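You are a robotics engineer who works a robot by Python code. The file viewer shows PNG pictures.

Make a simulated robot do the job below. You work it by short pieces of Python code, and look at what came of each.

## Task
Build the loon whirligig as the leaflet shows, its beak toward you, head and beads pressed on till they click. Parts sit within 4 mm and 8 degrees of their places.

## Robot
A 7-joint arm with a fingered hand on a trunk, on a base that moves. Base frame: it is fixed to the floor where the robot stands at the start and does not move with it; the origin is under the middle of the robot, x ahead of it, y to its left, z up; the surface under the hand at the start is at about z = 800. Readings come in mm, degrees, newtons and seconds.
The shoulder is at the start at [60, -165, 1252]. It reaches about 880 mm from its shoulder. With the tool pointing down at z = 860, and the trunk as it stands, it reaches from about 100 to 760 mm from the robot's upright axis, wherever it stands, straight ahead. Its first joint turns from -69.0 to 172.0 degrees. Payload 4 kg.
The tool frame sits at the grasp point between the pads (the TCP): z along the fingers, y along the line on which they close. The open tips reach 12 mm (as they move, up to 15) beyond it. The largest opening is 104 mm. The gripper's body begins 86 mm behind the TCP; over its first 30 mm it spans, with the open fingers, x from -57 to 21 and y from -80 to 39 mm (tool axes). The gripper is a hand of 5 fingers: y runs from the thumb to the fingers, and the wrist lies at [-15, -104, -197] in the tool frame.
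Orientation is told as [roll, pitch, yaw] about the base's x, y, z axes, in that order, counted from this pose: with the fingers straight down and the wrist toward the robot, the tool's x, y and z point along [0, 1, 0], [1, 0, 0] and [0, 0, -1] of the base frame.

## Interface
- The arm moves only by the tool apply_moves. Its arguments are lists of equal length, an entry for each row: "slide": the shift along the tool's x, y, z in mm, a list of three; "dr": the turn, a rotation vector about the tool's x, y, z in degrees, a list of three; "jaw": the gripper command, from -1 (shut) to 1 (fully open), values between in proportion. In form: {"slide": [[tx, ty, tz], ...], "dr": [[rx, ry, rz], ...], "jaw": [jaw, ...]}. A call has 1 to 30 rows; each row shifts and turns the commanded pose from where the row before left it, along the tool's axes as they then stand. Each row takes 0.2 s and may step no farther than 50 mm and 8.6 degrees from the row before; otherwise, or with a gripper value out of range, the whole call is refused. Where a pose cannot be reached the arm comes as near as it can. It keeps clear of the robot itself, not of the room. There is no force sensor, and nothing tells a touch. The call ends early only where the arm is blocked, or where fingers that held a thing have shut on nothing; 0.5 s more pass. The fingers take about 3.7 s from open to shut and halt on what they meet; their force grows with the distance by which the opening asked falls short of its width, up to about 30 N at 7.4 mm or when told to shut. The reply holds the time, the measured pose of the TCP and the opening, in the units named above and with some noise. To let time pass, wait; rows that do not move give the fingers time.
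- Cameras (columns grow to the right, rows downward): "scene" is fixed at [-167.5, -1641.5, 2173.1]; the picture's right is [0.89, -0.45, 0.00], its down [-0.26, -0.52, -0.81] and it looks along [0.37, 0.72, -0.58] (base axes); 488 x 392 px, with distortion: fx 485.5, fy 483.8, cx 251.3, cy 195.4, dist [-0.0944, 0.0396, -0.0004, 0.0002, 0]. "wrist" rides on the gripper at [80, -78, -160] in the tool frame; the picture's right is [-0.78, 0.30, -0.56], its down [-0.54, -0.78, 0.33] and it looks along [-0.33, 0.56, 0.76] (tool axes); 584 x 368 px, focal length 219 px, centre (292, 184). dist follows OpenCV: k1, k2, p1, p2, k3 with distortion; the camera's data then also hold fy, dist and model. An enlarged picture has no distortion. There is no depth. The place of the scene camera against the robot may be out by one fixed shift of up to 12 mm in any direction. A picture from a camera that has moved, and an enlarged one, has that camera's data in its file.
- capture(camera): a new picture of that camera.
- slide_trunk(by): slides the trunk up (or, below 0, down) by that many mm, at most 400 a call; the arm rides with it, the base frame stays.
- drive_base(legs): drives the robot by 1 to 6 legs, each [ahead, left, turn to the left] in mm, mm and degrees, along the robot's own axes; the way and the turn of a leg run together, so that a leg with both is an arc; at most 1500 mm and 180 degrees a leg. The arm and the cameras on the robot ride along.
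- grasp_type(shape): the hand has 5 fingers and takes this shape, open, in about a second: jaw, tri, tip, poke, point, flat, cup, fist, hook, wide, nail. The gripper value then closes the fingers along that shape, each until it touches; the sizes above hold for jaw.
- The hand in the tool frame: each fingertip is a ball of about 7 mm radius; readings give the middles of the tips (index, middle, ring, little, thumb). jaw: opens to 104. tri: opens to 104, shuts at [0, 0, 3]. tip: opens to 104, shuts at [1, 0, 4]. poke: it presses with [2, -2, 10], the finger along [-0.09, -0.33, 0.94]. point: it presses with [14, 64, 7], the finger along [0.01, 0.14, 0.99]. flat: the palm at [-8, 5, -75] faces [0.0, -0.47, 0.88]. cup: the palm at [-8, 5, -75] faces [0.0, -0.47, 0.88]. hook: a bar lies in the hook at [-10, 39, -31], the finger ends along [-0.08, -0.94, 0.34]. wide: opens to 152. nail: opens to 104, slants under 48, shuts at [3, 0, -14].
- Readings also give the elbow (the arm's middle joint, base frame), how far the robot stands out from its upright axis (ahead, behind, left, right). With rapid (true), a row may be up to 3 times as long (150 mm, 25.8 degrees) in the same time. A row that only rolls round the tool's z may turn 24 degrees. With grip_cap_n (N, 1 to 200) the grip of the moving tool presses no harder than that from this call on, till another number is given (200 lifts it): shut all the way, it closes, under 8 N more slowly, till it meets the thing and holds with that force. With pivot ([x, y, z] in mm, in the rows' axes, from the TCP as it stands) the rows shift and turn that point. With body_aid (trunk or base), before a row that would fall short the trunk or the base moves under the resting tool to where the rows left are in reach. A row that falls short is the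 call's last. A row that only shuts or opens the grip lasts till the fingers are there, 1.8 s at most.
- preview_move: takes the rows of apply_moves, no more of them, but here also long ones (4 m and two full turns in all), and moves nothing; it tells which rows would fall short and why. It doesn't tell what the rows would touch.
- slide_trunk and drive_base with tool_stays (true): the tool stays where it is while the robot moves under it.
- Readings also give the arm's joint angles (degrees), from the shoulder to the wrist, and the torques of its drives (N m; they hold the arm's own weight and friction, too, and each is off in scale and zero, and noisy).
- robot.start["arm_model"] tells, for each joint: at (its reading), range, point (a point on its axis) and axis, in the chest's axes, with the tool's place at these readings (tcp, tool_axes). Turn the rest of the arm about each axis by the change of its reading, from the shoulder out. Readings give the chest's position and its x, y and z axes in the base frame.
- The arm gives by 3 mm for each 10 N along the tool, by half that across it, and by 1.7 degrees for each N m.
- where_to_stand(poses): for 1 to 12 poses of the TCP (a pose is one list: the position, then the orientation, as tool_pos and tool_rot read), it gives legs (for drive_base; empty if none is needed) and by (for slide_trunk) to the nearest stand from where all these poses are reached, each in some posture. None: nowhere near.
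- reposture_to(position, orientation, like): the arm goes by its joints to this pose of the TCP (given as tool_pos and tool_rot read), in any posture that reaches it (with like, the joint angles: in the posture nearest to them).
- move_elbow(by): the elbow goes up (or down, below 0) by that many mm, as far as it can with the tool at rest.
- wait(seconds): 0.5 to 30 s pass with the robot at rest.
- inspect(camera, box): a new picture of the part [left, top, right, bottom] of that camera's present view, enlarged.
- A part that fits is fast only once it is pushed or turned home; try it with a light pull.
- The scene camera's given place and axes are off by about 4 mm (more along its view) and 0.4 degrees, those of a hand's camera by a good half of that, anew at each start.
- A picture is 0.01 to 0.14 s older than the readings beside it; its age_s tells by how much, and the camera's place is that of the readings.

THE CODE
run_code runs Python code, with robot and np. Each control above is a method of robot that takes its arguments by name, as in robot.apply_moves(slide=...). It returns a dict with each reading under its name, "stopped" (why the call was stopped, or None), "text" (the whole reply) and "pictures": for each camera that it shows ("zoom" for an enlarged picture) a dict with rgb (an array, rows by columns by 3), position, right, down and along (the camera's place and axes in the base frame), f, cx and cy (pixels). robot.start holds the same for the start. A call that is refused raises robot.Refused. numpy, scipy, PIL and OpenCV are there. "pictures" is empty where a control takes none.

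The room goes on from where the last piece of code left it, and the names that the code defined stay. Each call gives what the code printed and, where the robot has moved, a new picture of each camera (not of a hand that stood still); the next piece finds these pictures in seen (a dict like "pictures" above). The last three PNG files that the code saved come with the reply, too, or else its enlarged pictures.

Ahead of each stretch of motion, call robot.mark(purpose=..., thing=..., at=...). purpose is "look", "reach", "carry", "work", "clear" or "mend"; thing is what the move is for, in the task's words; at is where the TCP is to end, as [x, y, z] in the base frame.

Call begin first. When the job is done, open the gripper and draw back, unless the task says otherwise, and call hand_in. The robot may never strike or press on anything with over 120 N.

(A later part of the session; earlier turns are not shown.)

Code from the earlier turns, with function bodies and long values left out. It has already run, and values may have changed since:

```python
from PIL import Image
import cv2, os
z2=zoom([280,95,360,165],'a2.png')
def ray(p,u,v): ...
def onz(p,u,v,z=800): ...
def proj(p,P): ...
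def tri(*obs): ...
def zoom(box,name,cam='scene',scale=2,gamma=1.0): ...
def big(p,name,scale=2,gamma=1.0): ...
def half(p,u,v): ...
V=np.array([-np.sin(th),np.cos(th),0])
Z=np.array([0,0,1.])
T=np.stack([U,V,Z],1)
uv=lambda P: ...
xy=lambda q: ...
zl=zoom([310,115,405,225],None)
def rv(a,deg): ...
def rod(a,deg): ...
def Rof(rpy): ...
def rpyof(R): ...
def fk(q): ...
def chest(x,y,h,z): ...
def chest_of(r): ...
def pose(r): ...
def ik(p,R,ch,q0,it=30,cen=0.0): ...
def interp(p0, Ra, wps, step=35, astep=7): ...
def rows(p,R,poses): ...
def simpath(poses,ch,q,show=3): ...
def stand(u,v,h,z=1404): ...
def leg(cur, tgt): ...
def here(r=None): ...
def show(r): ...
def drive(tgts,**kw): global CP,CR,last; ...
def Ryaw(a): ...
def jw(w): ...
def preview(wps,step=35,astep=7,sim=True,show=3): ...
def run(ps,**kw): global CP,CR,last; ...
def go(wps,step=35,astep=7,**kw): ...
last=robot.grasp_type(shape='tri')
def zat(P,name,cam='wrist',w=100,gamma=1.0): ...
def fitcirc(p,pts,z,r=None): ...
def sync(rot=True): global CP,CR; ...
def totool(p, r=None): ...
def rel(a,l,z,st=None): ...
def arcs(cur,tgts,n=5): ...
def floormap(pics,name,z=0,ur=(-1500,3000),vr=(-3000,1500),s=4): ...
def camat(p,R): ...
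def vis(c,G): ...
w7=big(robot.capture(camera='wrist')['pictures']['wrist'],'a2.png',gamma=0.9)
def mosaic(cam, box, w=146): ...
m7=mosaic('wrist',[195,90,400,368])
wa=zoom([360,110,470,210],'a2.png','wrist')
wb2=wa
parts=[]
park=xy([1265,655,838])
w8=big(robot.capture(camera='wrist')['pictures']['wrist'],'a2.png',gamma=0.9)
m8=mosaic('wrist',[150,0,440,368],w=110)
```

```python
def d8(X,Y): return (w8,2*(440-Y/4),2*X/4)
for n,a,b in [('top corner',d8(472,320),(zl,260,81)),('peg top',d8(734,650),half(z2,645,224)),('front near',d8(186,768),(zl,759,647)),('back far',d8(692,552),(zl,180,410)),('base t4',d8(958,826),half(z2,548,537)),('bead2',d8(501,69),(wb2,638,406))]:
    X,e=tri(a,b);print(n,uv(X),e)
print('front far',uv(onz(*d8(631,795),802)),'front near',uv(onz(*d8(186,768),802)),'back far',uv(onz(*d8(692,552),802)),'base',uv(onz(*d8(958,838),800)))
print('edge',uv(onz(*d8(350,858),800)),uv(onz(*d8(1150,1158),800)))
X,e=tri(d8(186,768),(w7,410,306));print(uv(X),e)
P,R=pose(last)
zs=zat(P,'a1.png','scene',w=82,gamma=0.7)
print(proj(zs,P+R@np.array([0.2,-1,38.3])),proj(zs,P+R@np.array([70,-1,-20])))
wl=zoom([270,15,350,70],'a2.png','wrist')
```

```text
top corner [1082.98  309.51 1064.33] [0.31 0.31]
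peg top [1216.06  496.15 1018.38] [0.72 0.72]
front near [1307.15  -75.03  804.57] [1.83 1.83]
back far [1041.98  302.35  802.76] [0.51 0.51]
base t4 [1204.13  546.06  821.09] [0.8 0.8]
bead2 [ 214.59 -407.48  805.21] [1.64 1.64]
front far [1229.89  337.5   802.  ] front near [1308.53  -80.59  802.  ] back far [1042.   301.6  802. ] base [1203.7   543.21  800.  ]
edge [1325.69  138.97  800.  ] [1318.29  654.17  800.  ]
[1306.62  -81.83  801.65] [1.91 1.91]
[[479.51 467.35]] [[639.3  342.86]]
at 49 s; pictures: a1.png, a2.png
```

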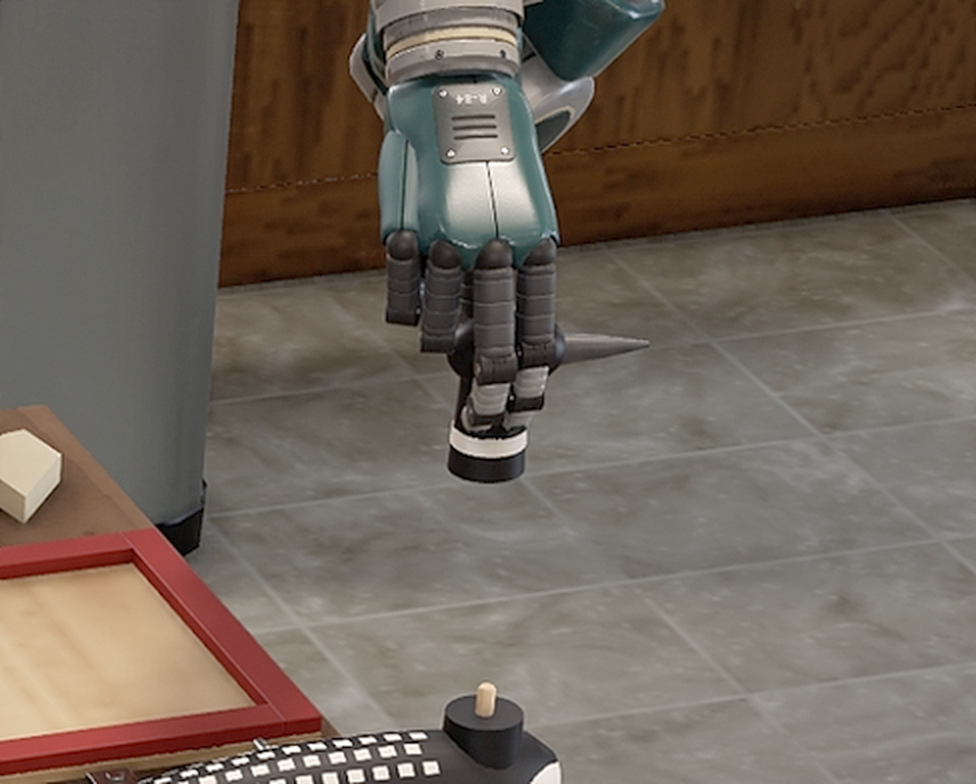

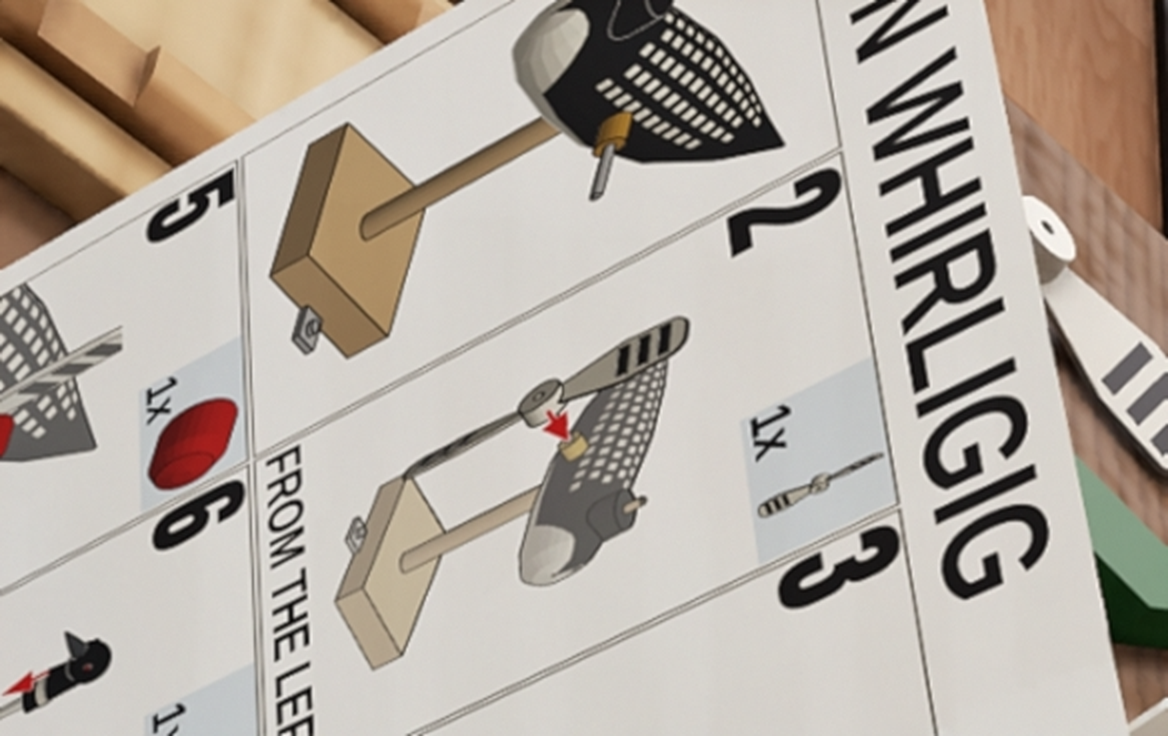

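```python
sync()
Rp=Ryaw(270.7)
park=xy([1265,660,838.3])
wps=[(park+[0,0,170],Rp,-1),(park+[0,0,40],Rp,-1),(park+[0,0,12],Rp,-1,15)]
preview(wps)
robot.mark(purpose='carry',thing='head',at=park.tolist())
r=go(wps)
w9=big(robot.capture(camera='wrist')['pictures']['wrist'],'a2.png',gamma=0.8)
zs=zat(park,'a1.png','scene',w=82,gamma=0.7)
```

```text
0 tcp [1250.  607. 1092.] q [ 18.  37. -27. 136.  60. -87. -16.] err 0.0 elbow [1393.  951. 1128.] wrist [1249.  714. 1289.]
3 tcp [1265.  660. 1008.] q [  4.  47. -25. 129.  65. -73. -40.] err 0.0 elbow [1453. 1005. 1151.] wrist [1249.  764. 1206.]
6 tcp [1265.  660.  911.] q [ -1.  42. -29. 115.  61. -64. -51.] err 0.0 elbow [1477.  988. 1132.] wrist [1249.  764. 1108.]
9 tcp [1265.  660.  850.] q [ -1.  39. -32. 105.  61. -58. -59.] err 0.0 elbow [1484.  971. 1118.] wrist [1249.  764. 1048.]
10 every row is in reach
fingertips at the last pose, as now bent (base frame): [[1380.0, 372.0, 850.0], [1363.0, 377.0, 850.0], [1351.0, 402.0, 919.0], [1340.0, 405.0, 925.0], [1378.0, 413.0, 851.0]]
t 51.8 stopped None | tcp uv [1265.22  657.36  851.8 ] rot [-0.4, -0.7, -100.8] grip 22.6 
  q [4.1, 33.1, -32.8, 98.0, 59.6, -61.1, -60.2] tq [8.31, 1.96, 3.65, 7.31, 0.49, 0.09, -0.04] elbow [1524.  924. 1113.] base [1668.99  598.43  188.1 ] chest z 1405.5
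  meas-cmd uv [ 0.22 -2.64  1.5 ] rot(uv) [-0.7   0.39 -0.2 ]
at 52 s; pictures: scene, wrist, a2.png, a1.png
```

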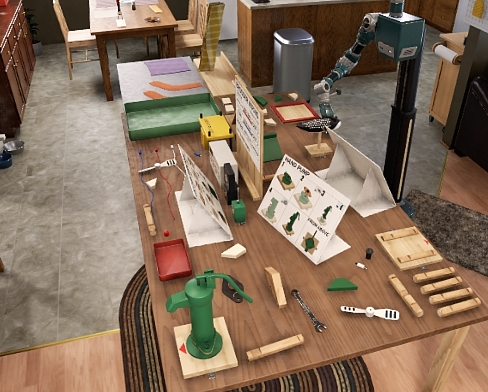

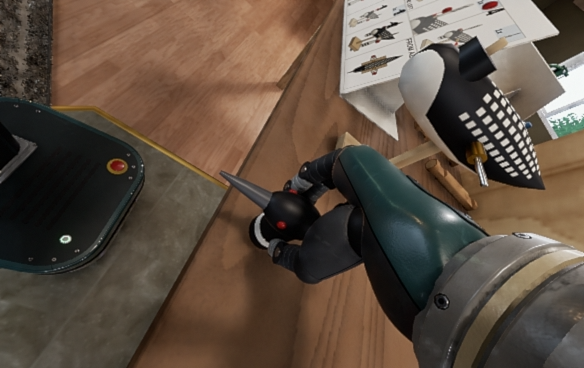

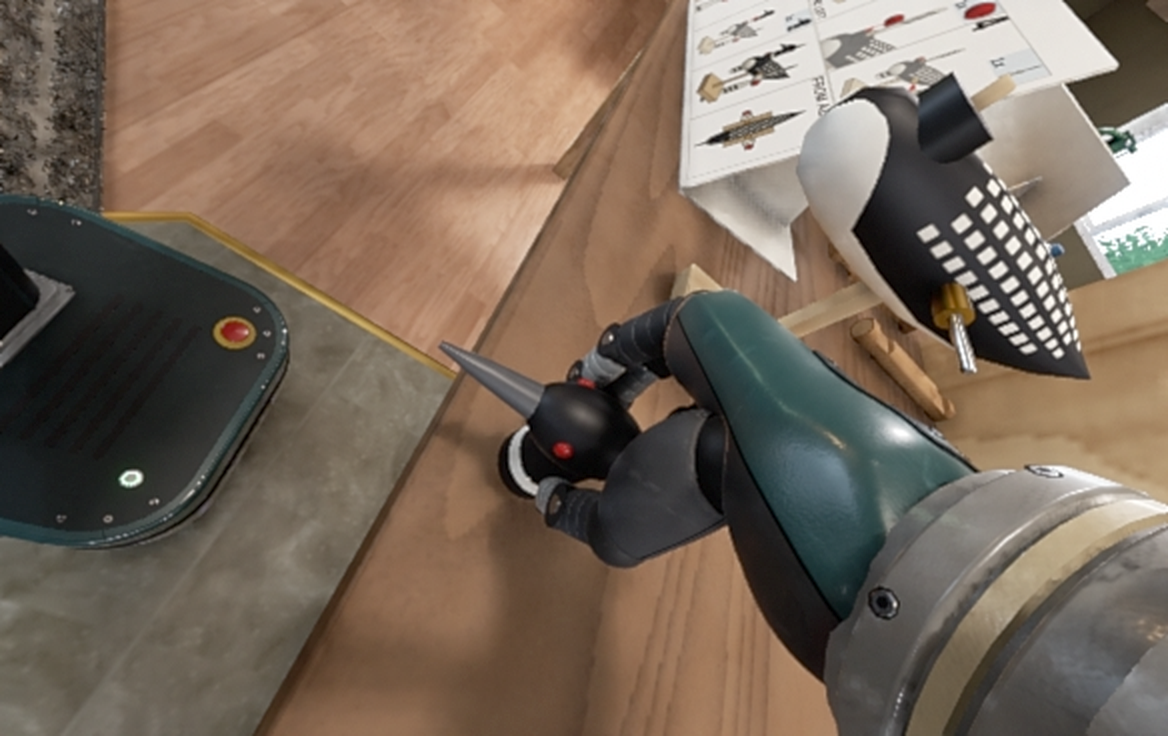

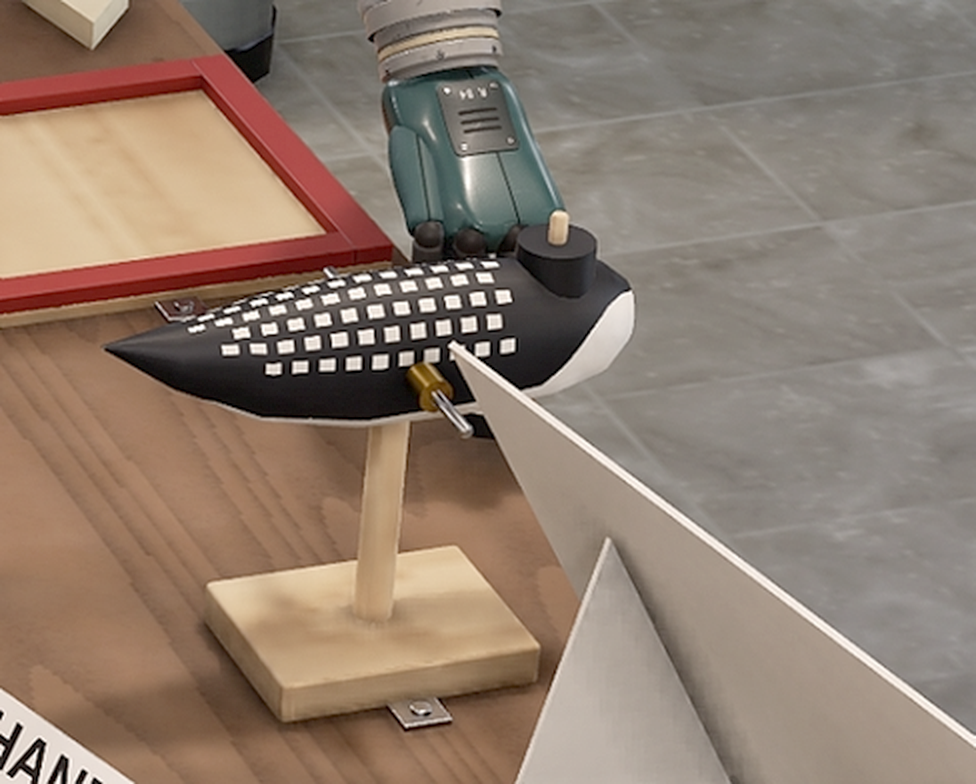

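```python
axB1=zat(xy([1141,565,960]),'a1.png',w=96,gamma=0.8)
peg1=zat(xy([1216,496,1005]),'a2.png',w=96,gamma=0.7)
tgt=CP+np.array([0,0,-14.2])
Rq=rv(xy([0.5,-0.3,0]),0.55)@CR
r=go([(tgt+[0,0,4],Rq,-1,6),(tgt,Rq,-1,2),(tgt,Rq,-1)])
robot.mark(purpose='clear',thing='head',at=(tgt+[0,0,290]).tolist())
r=go([(tgt,Rq,jw(60))])
axB2=zat(xy([1141,565,960]),'a3.png',w=96,gamma=0.8)
```

```text
t 52.9 stopped None | tcp uv [1265.55  655.18  840.2 ] rot [-0.5, -0.3, -100.6] grip 22.6 
  q [3.8, 31.5, -32.4, 95.6, 58.9, -60.9, -62.2] tq [8.24, 2.2, 3.92, 6.64, 0.56, 0.17, -0.09] elbow [1523.  916. 1109.] base [1668.9   598.41  188.1 ] chest z 1404.5
  meas-cmd uv [ 0.55 -4.82  4.1 ] rot(uv) [-0.78  0.78 -0.  ]
t 54.9 stopped None | tcp uv [1265.51  655.38  840.5 ] rot [-0.5, -0.2, -100.6] grip 59.7 
  q [3.8, 31.6, -32.4, 95.7, 58.8, -60.9, -62.1] tq [7.33, 2.43, 3.68, 6.82, 0.6, 0.14, -0.08] elbow [1523.  916. 1109.] base [1669.01  598.34  188.1 ] chest z 1404.5
  meas-cmd uv [ 0.51 -4.62  4.4 ] rot(uv) [-0.68  0.78  0.  ]
at 55 s; pictures: scene, wrist, a1.png, a2.png, a3.png
```

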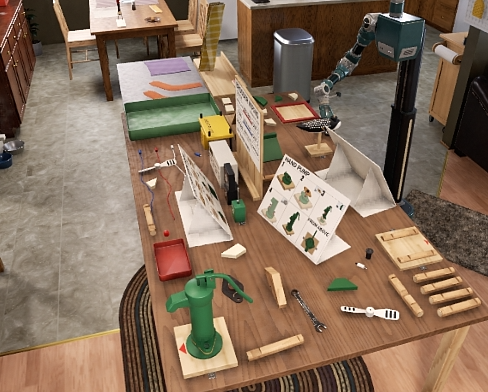

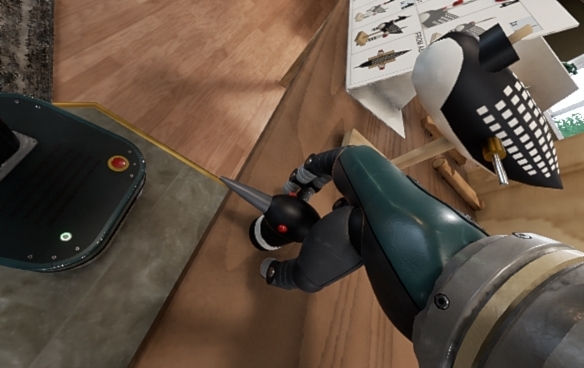

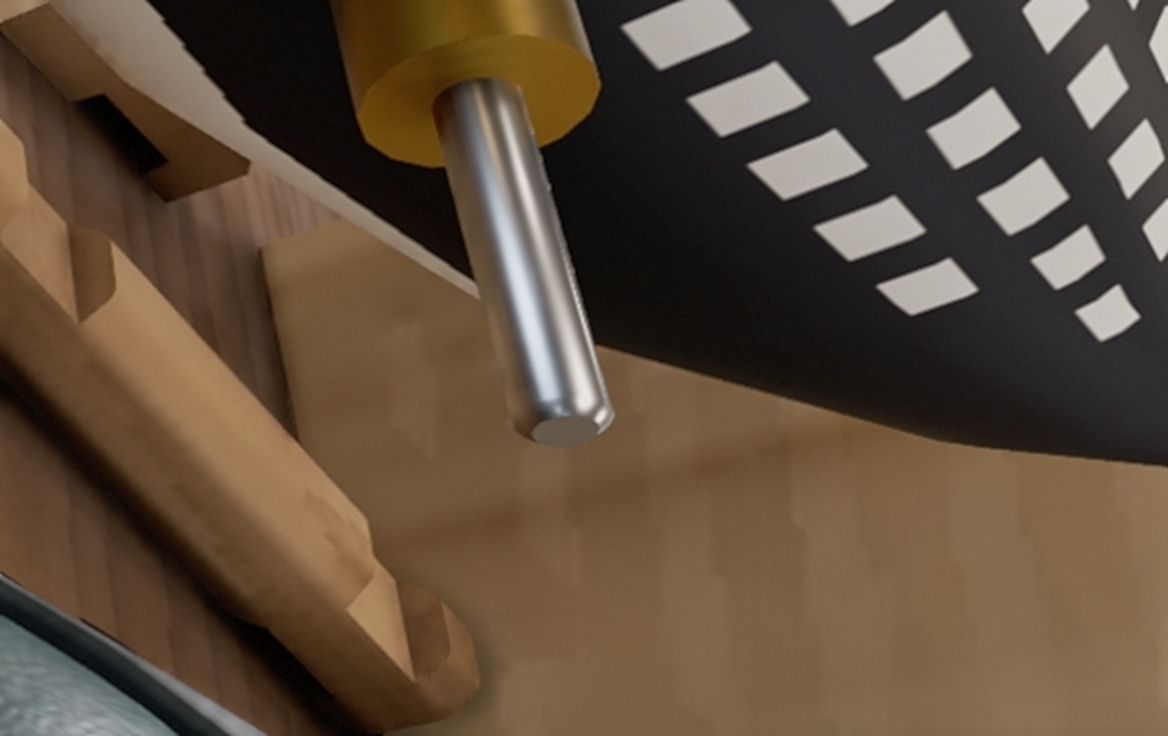

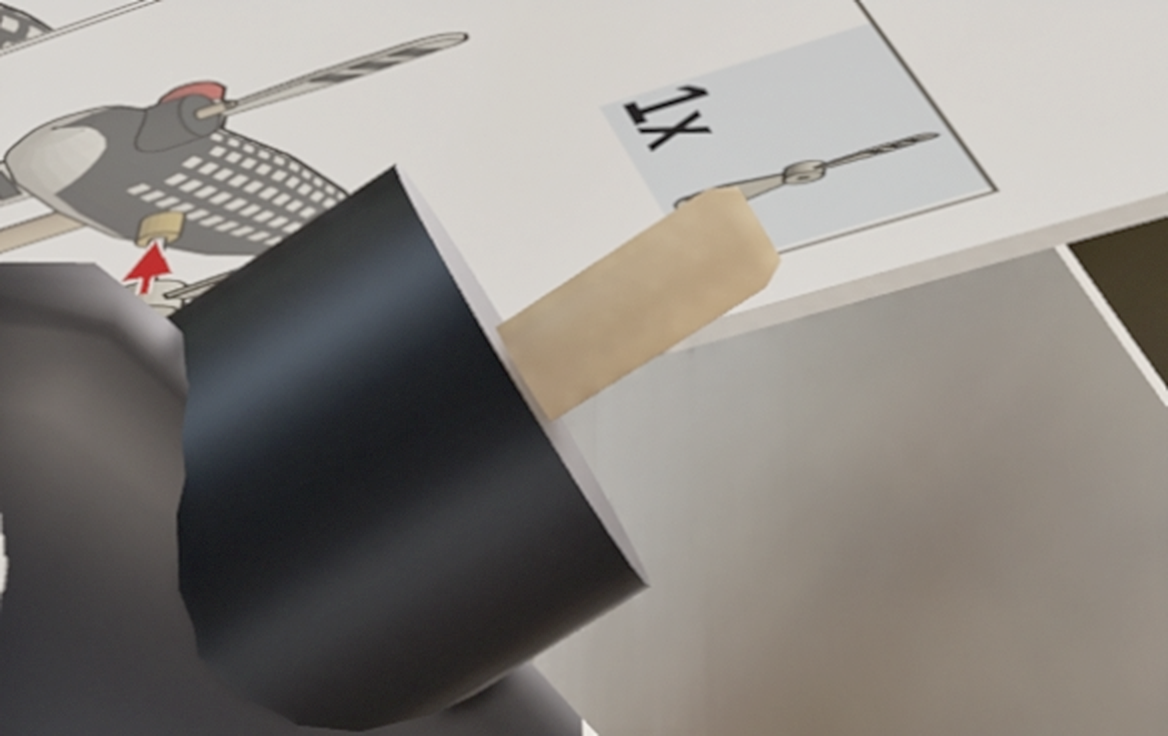

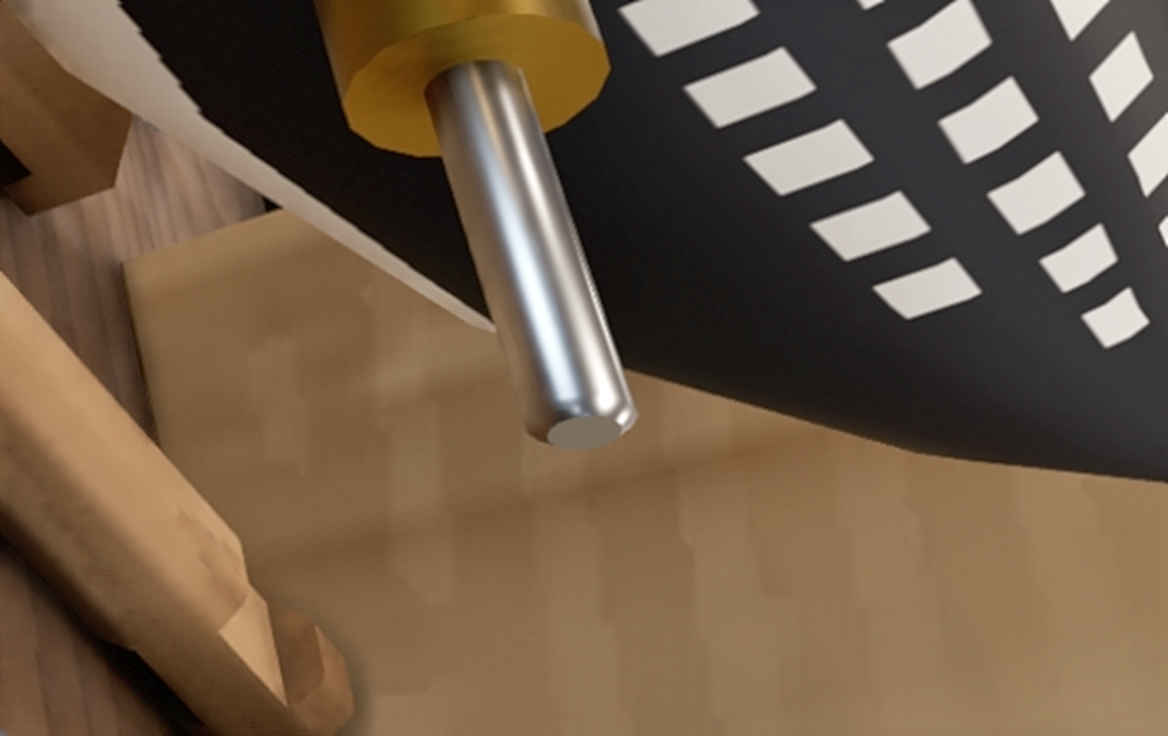

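```python
zL=zs
def onplane(p,u,v,P0,n):
    o,d=ray(p,u,v);n=np.array(n,float);return o+d*((np.array(P0)-o)@n)/(d@n)
X,e=tri((axB1,565,430),(zL,328,271));print('tipB',uv(X),e)
X,e=tri((axB2,584,432),(zL,328,271));print('tipB',uv(X),e)
zz=X[2]
print('sleeveB',uv(onz(axB1,480,101,zz)),uv(onz(axB2,478,86,zz)),uv(onz(axB1,565,430,zz)),uv(onz(axB2,584,432,zz)))
def linedist(p,u,v,P0,a):
    o,d=ray(p,u,v);n=np.cross(d,a);n/=np.linalg.norm(n);return (o-P0)@n
print('dia',[linedist(axB2,*a,X,V) for a in [(522,415),(633,397),(440,150),(545,132),(343,110),(609,65)]])
for z in (zz,958,960): print('tipA',uv(onz(zL,466,432,z)),'sleeveA',uv(onz(zL,436,396,z)),'tipB',uv(onz(zL,328,271,z)))
X,e=tri((peg1,759,222),(zL,560,214));print('pegtop',uv(X),e)
X2,e=tri((peg1,524,372),(zL,558,240));print('pegfoot',uv(X2),e)
print('dia',[linedist(peg1,*a,X,Z) for a in [(600,260),(660,354),(395,167),(649,585)]])
print('tail',uv(onplane(zL,105,348,xy([0,497,0]),V)),uv(onplane(zL,635,310,xy([0,497,0]),V)))
wg=zat(xy([892,-630,810]),'a1.png','scene',w=82)
print(uv(onz(wg,488,392,822)))
```

```text
tipB [1140.48  573.4   960.36] [3.2 3.2]
tipB [1139.85  572.79  960.87] [2.88 2.88]
sleeveB [1151.29  544.81  960.87] [1149.58  543.48  960.87] [1151.42  578.83  960.87] [1150.18  578.03  960.87]
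dia [np.float64(4.8910747108208), np.float64(-1.035770890702436), np.float64(5.0765566760396155), np.float64(-0.9946928134589206), np.float64(10.017617381117352), np.float64(-5.60077287052541)]
tipA [1140.33  413.79  960.87] sleeveA [1140.54  448.92  960.87] tipB [1139.58  577.55  960.87]
tipA [1142.66  418.67  958.  ] sleeveA [1142.87  453.88  958.  ] tipB [1141.91  582.81  958.  ]
tipA [1141.04  415.27  960.  ] sleeveA [1141.25  450.43  960.  ] tipB [1140.29  579.15  960.  ]
pegtop [1220.07  502.22 1015.  ] [1.62 1.62]
pegfoot [1219.71  501.08 1002.57] [1.4 1.4]
dia [np.float64(-5.194324574416983), np.float64(2.263736474774658), np.float64(-18.147206022334615), np.float64(15.30245469613443)]
tail [998.51 497.   980.84] [1259.03  497.    963.85]
[ 886.71 -641.62  822.  ]
at 55 s; pictures: a1.png
```

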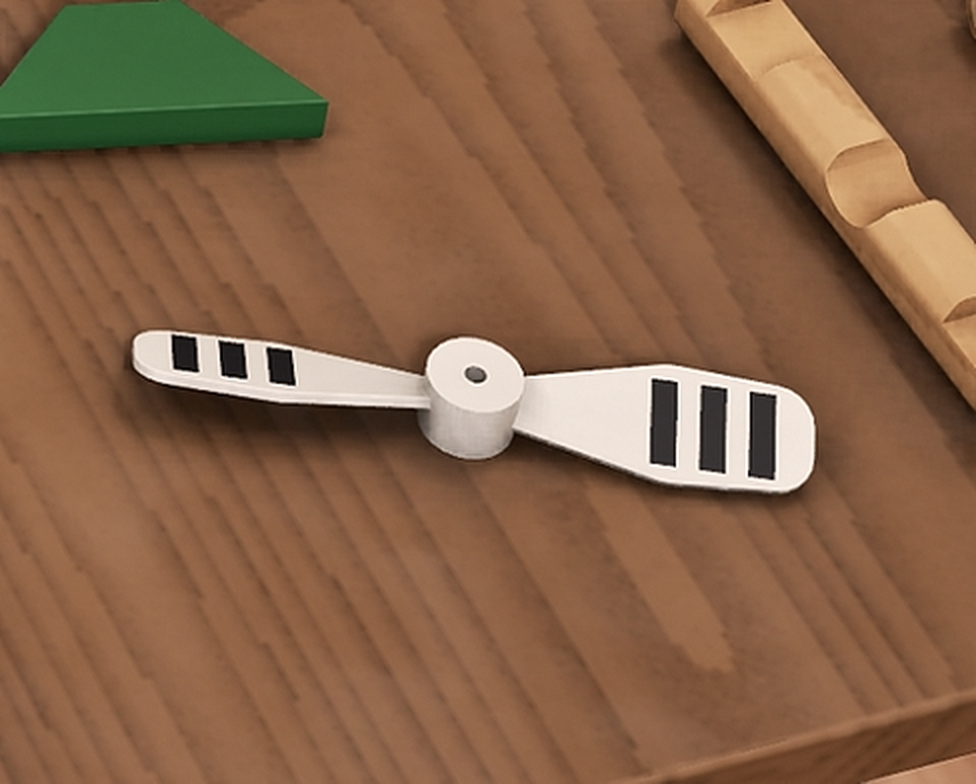

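```python
def Rpick(f,beta): return Ryaw(f)@rv([0,1,0],beta)
Rk=Rpick(95.3,42);print(T.T@Rk)
def RA(beta,e):
    v=xy([-0.01,1,0]);v/=np.linalg.norm(v);u=np.cross(v,Z);m=np.cos(np.radians(e))*u+np.sin(np.radians(e))*Z;s,c=np.sin(np.radians(beta)),np.cos(np.radians(beta))
    x=-s*v-c*m;z=c*v-s*m;return np.stack([x,np.cross(z,x),z],1)
print(T.T@RA(42,50))
sync()
h=here()[2]
wps=[(CP+[0,0,70],CR,jw(60),24),(rel(440,-70,1040),Rpick(h+35,12),jw(60)),(rel(470,-40,1150),Rpick(h-40,42),jw(60))]
preview(wps,astep=8)
q=simpath(interp(CP,CR,wps),chest_of(last),last['joint angles'],100)
for st in [(1300,-1090,135),(1230,-1090,125),(1150,-1090,115)]:
    q1,e,ps=ik(xy([887,-642,816]),Rk,stand(*st),q,it=60,cen=5);print(st,q1.round(),round(e,1),uv(ps[3]).round(),uv(ps[5]).round())
for st in [(1620,-50,150),(1680,50,165),(1700,150,180),(1650,0,150)]:
    q2,e,ps=ik(xy([1141,395,960]),RA(42,50),stand(*st),q,it=60,cen=5);print(st,q2.round(),round(e,1),uv(ps[3]).round(),uv(ps[5]).round())
```

```text
[[-0.74 -0.09 -0.67]
 [-0.07  1.   -0.06]
 [ 0.67  0.   -0.74]]
[[-0.47 -0.77 -0.44]
 [-0.67 -0.01  0.74]
 [-0.57  0.64 -0.51]]
0 tcp [1266.  655.  864.] q [  1.  35. -31. 105.  57. -63. -57.] err 0.0 elbow [1492.  968. 1100.] wrist [1251.  760. 1061.]
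3 tcp [1260.  648.  929.] q [  2.  35. -28. 115.  55. -69. -43.] err 0.0 elbow [1487.  973. 1103.] wrist [1252.  757. 1124.]
6 tcp [1242.  627.  984.] q [  3.  30. -23. 122.  46. -75. -17.] err 0.0 elbow [1487.  946. 1089.] wrist [1256.  742. 1176.]
9 tcp [1224.  606. 1040.] q [  6.  22. -21. 128.  34. -85.   6.] err 0.0 elbow [1473.  900. 1073.] wrist [1262.  718. 1230.]
12 tcp [1216.  595. 1073.] q [  0.  14. -17. 135.  20. -84.  23.] err 0.0 elbow [1512.  862. 1059.] wrist [1296.  715. 1244.]
15 tcp [1208.  585. 1106.] q [ -5.   3. -18. 140.   1. -83.  38.] err 0.0 elbow [1550.  801. 1053.] wrist [1330.  693. 1259.]
18 tcp [1201.  575. 1139.] q [ -8. -10. -25. 142. -23. -82.  53.] err 0.0 elbow [1585.  724. 1065.] wrist [1356.  654. 1279.]
19 tcp [1198.  572. 1150.] q [-10. -15. -27. 142. -32. -81.  58.] err 0.0 elbow [1594.  699. 1074.] wrist [1362.  638. 1287.]
20 every row is in reach
fingertips at the last pose, as now bent (base frame): [[1256.0, 341.0, 1150.0], [1264.0, 350.0, 1140.0], [1332.0, 358.0, 1173.0], [1342.0, 367.0, 1170.0], [1315.0, 295.0, 1146.0]]
0 tcp [1266.  655.  864.] q [  1.  35. -31. 105.  57. -63. -57.] err 0.0 elbow [1492.  968. 1100.] wrist [1251.  760. 1061.]
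22 tcp [1198.  572. 1150.] q [-10. -15. -27. 142. -32. -81.  58.] err 0.0 elbow [1595.  698. 1074.] wrist [1362.  638. 1287.]
(1300, -1090, 135) [ 14.  -4. -12.  60. -27. -21.  87.] 0.0 [1292. -891. 1070.] [1039. -733.  953.]
(1230, -1090, 125) [  9.  -1. -21.  66. -17. -21.  79.] 0.0 [1286. -904. 1063.] [1039. -733.  953.]
(1150, -1090, 115) [  6.   5. -29.  73.  -4. -21.  69.] 0.0 [1274. -922. 1061.] [1039. -733.  953.]
(1620, -50, 150) [ 16.  20. -39.  78. -79. -39.  73.] 0.0 [1623.  261. 1088.] [1314.  260. 1003.]
(1680, 50, 165) [ 13.  19. -37.  80. -75. -52.  68.] 0.0 [1615.  339. 1082.] [1314.  260. 1003.]
(1700, 150, 180) [  8.  17. -31.  84. -76. -64.  65.] 0.0 [1593.  403. 1073.] [1314.  260. 1003.]
(1650, 0, 150) [ 20.  16. -46.  76. -77. -45.  71.] 0.0 [1622.  296. 1086.] [1314.  260. 1003.]
at 55 s; pictures: scene, wrist
```

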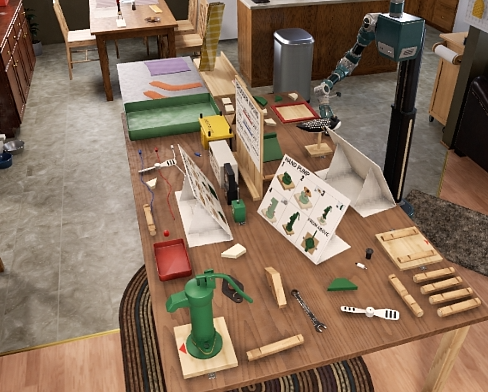

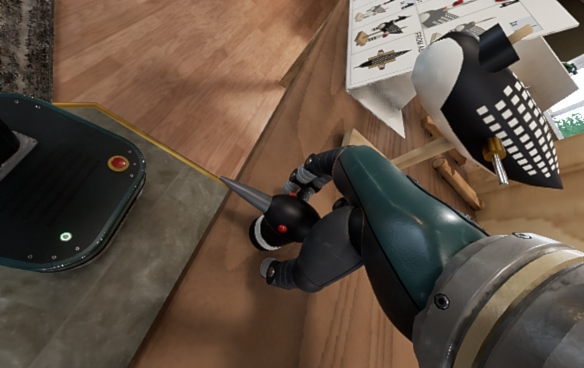

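```python
wps=[(CP+[0,0,70],CR,jw(60),24),(rel(430,-95,1040),Rpick(h+40,12),jw(75)),(rel(540,-50,1135),Rpick(h-35,42),1)]
preview(wps,astep=8,show=30)
robot.mark(purpose='clear',thing='head',at=wps[-1][0].tolist())
r=go(wps,astep=8)
hub2=xy([887,-642,816])
robot.mark(purpose='reach',thing='first wing',at=hub2.tolist())
last=robot.grasp_type(shape='tip');print(last['fingertips']);show(last)
P,R=pose(last)
hz1=zat(P+R@np.array([0,-40,-90]),'a1.png','scene',w=82,gamma=0.7);hr1=last
w10=big(robot.capture(camera='wrist')['pictures']['wrist'],'a2.png',gamma=0.8)
```

```text
0 tcp [1266.  655.  864.] q [  1.  35. -31. 105.  57. -63. -57.] err 0.0 elbow [1492.  968. 1100.] wrist [1251.  760. 1061.]
18 tcp [1127.  572. 1135.] q [  3. -10. -17. 131. -16. -81.  56.] err 0.0 elbow [1519.  718. 1062.] wrist [1285.  652. 1272.]
19 every row is in reach
fingertips at the last pose, as now bent (base frame): [[1185.0, 353.0, 1135.0], [1193.0, 362.0, 1124.0], [1259.0, 375.0, 1157.0], [1269.0, 386.0, 1154.0], [1248.0, 311.0, 1130.0]]
t 60.1 stopped None | tcp uv [1130.39  567.6  1131.6 ] rot [42.0, 0.2, 141.7] grip 98.6 
  q [10.0, 5.7, -25.3, 127.1, -10.1, -82.9, 74.3] tq [8.68, -1.88, 1.36, 6.81, -0.28, 0.51, -0.09] elbow [1504.  769. 1071.] base [1668.99  598.43  188.1 ] chest z 1403.1
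  meas-cmd uv [ 3.04 -4.15 -3.4 ] rot(uv) [-0.09 -0.18 -0.1 ]
[[-0.3, 56.9, 3.3], [-8.2, -2.8, -41.9], [-25.3, -7.5, -55.0], [-36.4, -8.8, -62.1], [-0.1, -58.9, 2.4]]
t 61.0 stopped None | tcp uv [1129.59  568.56 1131.1 ] rot [42.0, 0.2, 141.7] grip 97.0 
  q [10.0, 5.7, -25.3, 127.1, -10.1, -82.9, 74.3] tq [8.92, -2.76, 1.13, 6.86, -0.28, 0.54, -0.09] elbow [1504.  769. 1071.] base [1668.99  598.43  188.1 ] chest z 1403.1
at 62 s; pictures: scene, wrist, a1.png, a2.png
```

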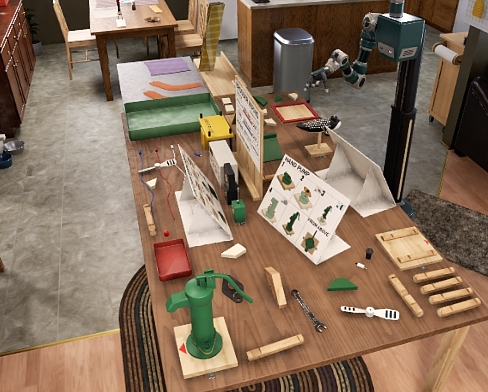

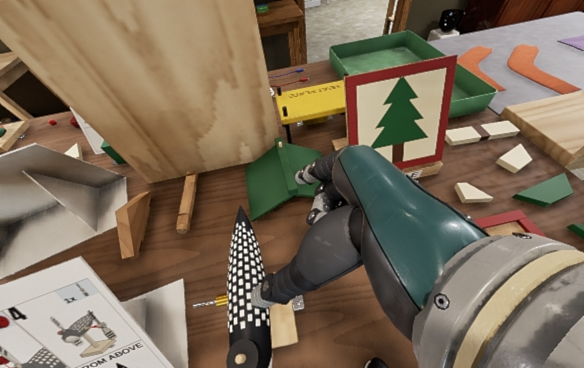

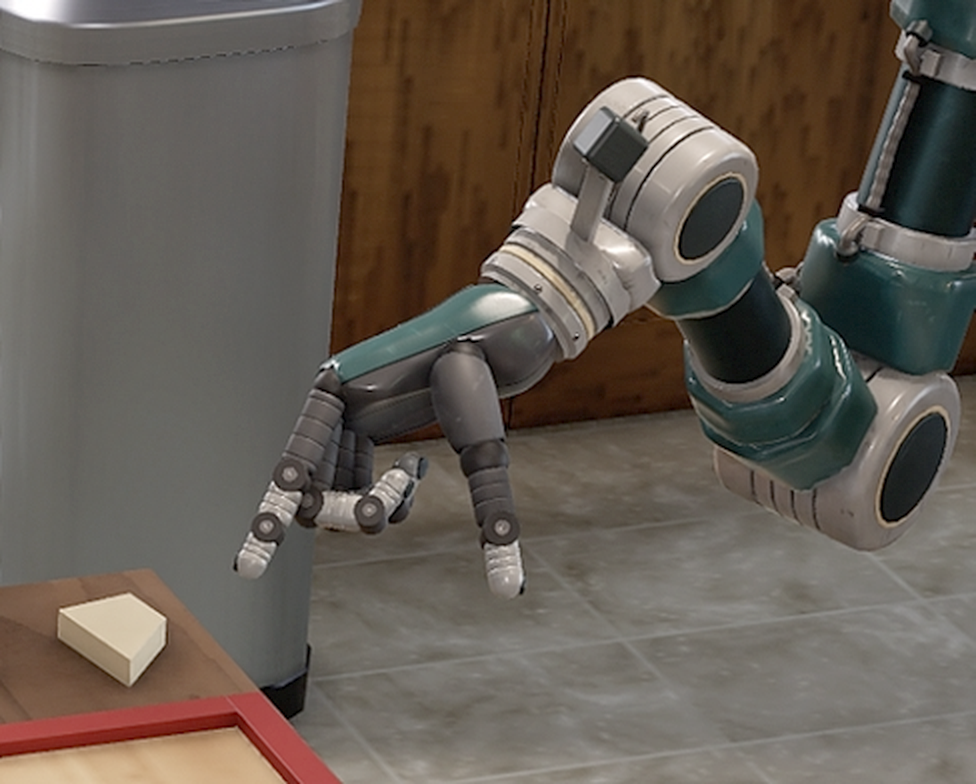

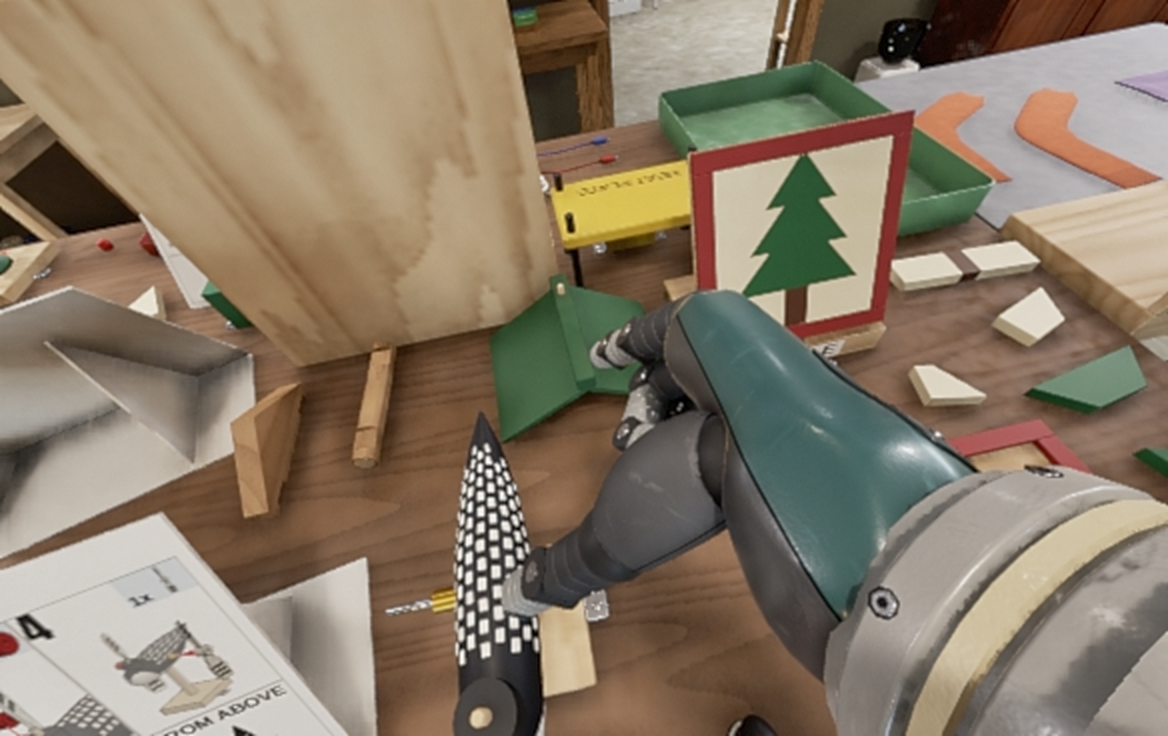

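```python
axA1=zat(xy([1141,455,960]),'a1.png',w=96,gamma=0.8)
peg2=zat(xy([1216,496,1005]),'a2.png',w=96,gamma=0.7)
bd2=zat(xy([215,-407,810]),'a3.png',w=96)
m10=mosaic('wrist',[170,200,320,368],w=96);r10=last
th1=totool(hz1)
for n,a,x in [('itip',(250,563),0),('ttip',(506,582),0),('iDIP',(267,527),3),('iPIP',(291,475),7),('iMCP',(330,378),13),('mPIP',(307,503),-8),('mDIP',(371,512),-8),('mtip',(408,470),-8),('tIP',(501,529),0),('tMCP',(484,457),3),('tCMC',(460,375),5),('cam',(610,145),85)]:
    print(n,onplane(th1,*a,[x,0,0],[1,0,0]))
print(ray(th1,488,392)[1])
```

```text
itip [ 0.   58.45 -2.84]
ttip [  0.   -58.13  -3.17]
iDIP [  3.    52.5  -19.36]
iPIP [  7.    44.19 -43.26]
iMCP [ 13.    31.46 -88.05]
mPIP [ -8.    36.46 -35.92]
mDIP [ -8.     6.88 -33.95]
mtip [ -8.    -7.61 -55.06]
tIP [  0.   -53.08 -27.77]
tMCP [  3.   -41.72 -59.85]
tCMC [  5.   -26.61 -96.83]
cam [  85.    -83.8  -176.41]
[-0.94  0.04 -0.35]
at 66 s; pictures: a1.png, a2.png, a3.png
```

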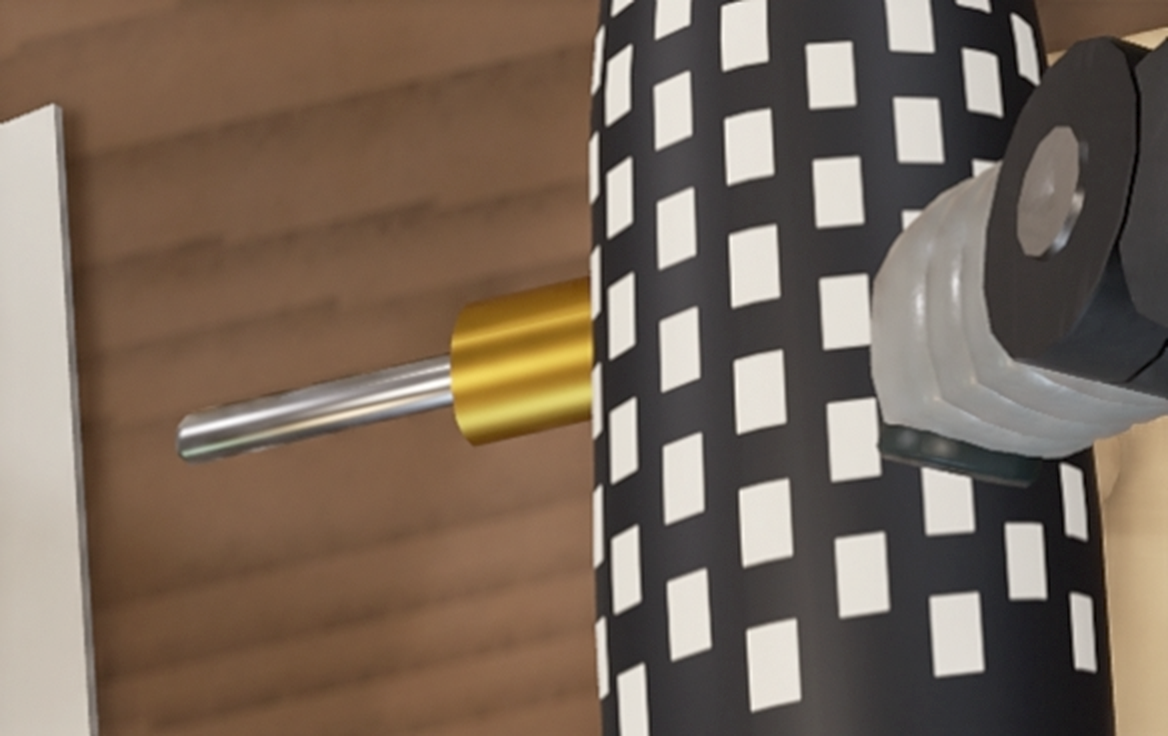

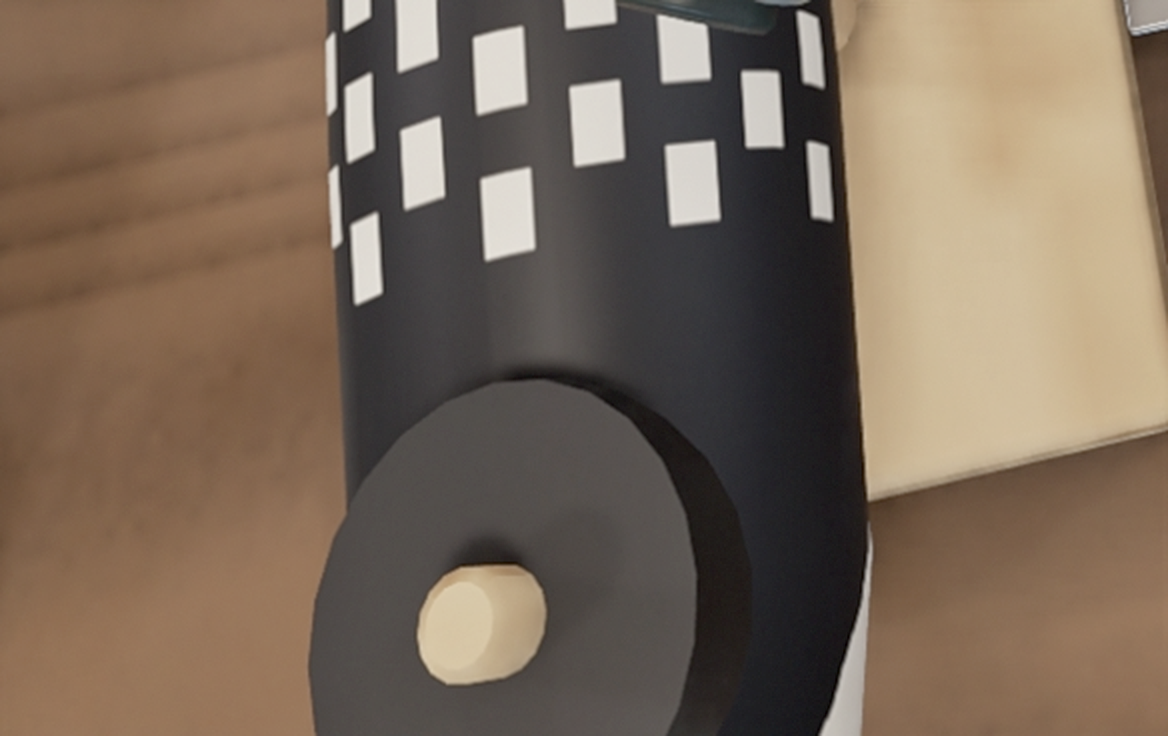

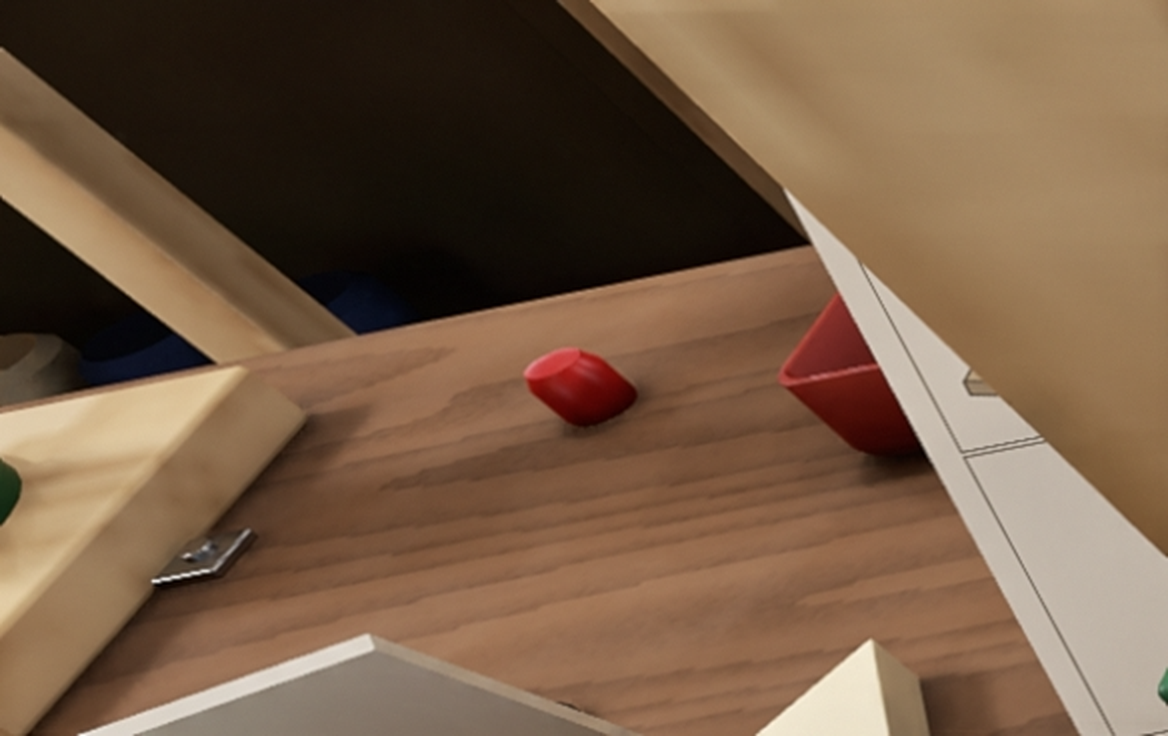

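```python
tg=[(1690,-100,174),(1680,-760,160),(1550,-1020,147),(1290,-1095,133)]
arcs(here(),tg)
robot.mark(purpose='reach',thing='first wing',at=hub2.tolist())
r=drive(tg)
print(r['fingertips'])
wg1=zat(xy([887,-642,815]),'a1.png',w=130)
```

```text
[-8.2, 700.5, -14.1] [(1687, 459, 185), (1698, 320, 183), (1702, 180, 180), (1700, 40, 177), (1690, -100, 174)]
[-139.1, 646.9, -14.0] [(1701, -232, 171), (1705, -364, 168), (1703, -496, 166), (1695, -628, 163), (1680, -760, 160)]
[0.3, 291.3, -13.0] [(1659, -814, 157), (1635, -867, 155), (1609, -920, 152), (1581, -970, 150), (1550, -1020, 147)]
[151.3, 225.1, -14.0] [(1500, -1040, 144), (1448, -1058, 141), (1396, -1073, 139), (1343, -1085, 136), (1290, -1095, 133)]
[[-8.2, 700.5, -14.1], [-139.1, 646.9, -14.0], [0.3, 291.3, -13.0], [151.3, 225.1, -14.0]]
t 76.8 stopped None | tcp uv [ 965.74 -666.08 1128.5 ] rot [41.3, 0.3, 86.3] grip 97.0 
  q [10.6, 9.3, -18.8, 124.5, -1.2, -80.0, 72.2] tq [9.36, -0.18, 1.93, 6.98, -0.25, 0.43, -0.08] elbow [1359. -843. 1075.] base [ 1297.18 -1088.73   132.7 ] chest z 1401.6
[[-0.3, 56.9, 3.3], [-9.2, -3.8, -47.0], [-25.3, -7.5, -55.0], [-36.4, -8.8, -62.1], [-0.1, -58.9, 2.4]]
at 77 s; pictures: scene, wrist, a1.png
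```

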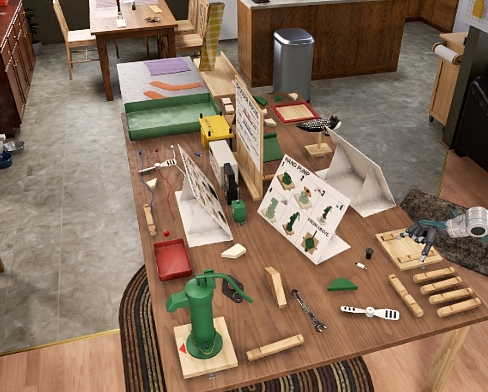

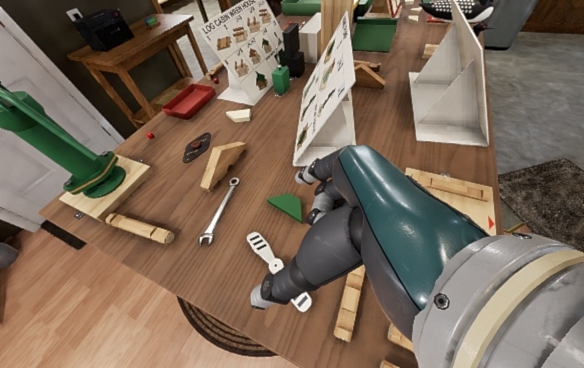

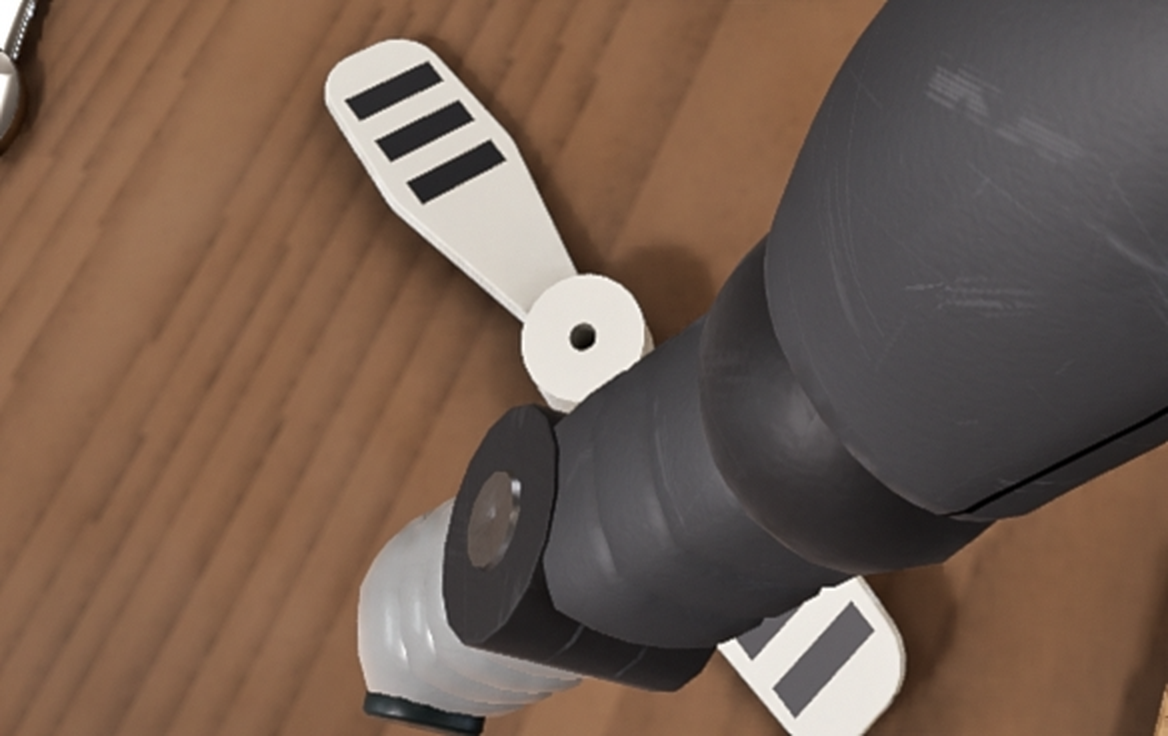

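```python
bd3=zat(xy([215,-407,810]),None,w=96)
X,e=tri((wg1,582,337),(wg,476,374));print(uv(X),e)
print(uv(onz(wg1,582,337,822)),uv(onz(wg,476,374,822)))
a=uv(onz(wg1,394,91,813));b=uv(onz(wg1,824,659,813));print(a,b,np.degrees(np.arctan2(*(b-a)[1::-1])))
sync()
Rk=Rpick(95,43)
hub2=onz(wg1,582,337,822);hub2[2]=815
wps=[(hub2+[0,0,42],Rk,jw(58))]
preview(wps+[(hub2,Rk,jw(58))],show=30)
r=go(wps)
print(r['fingertips'])
wg2=zat(hub2,'a1.png',w=130)
zs=zat(hub2+[0,0,25],'a2.png','scene',w=82)
```

```text
[ 885.27 -638.14  825.27] [1.62 1.62]
[ 885.34 -638.87  822.  ] [ 886.45 -634.05  822.  ]
[ 805.88 -600.    813.  ] [ 965.17 -677.54  813.  ] -25.954496591795372
0 tcp [ 957. -663. 1098.] q [  6.   9. -20. 125.  -4. -76.  74.] err 0.0 elbow [1363. -844. 1063.] wrist [1111. -748. 1237.]
10 tcp [ 885. -639.  815.] q [  9.  -3. -16.  64. -30. -21.  91.] err 0.0 elbow [1297. -882. 1064.] wrist [1039. -730.  949.]
11 every row is in reach
fingertips at the last pose, as now bent (base frame): [[748.0, -740.0, 817.0], [782.0, -805.0, 847.0], [799.0, -810.0, 842.0], [811.0, -813.0, 840.0], [736.0, -855.0, 818.0]]
t 81.6 stopped None | tcp uv [ 884.22 -637.3   858.3 ] rot [43.0, -0.1, 83.8] grip 57.8 
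  q [14.5, 6.0, -31.4, 68.2, -24.2, -31.1, 103.4] tq [11.29, -2.52, 1.82, 7.87, -0.42, 0.24, -0.03] elbow [1328. -842. 1079.] base [ 1296.88 -1088.79   132.7 ] chest z 1401.6
  meas-cmd uv [-1.12  1.57  1.3 ] rot(uv) [0.1  0.01 0.1 ]
[[-0.1, 36.1, 3.3], [-9.2, -3.8, -47.0], [-25.3, -7.5, -55.0], [-37.0, -8.1, -61.1], [-0.1, -36.9, 3.0]]
at 82 s; pictures: scene, wrist, a1.png, a2.png
```

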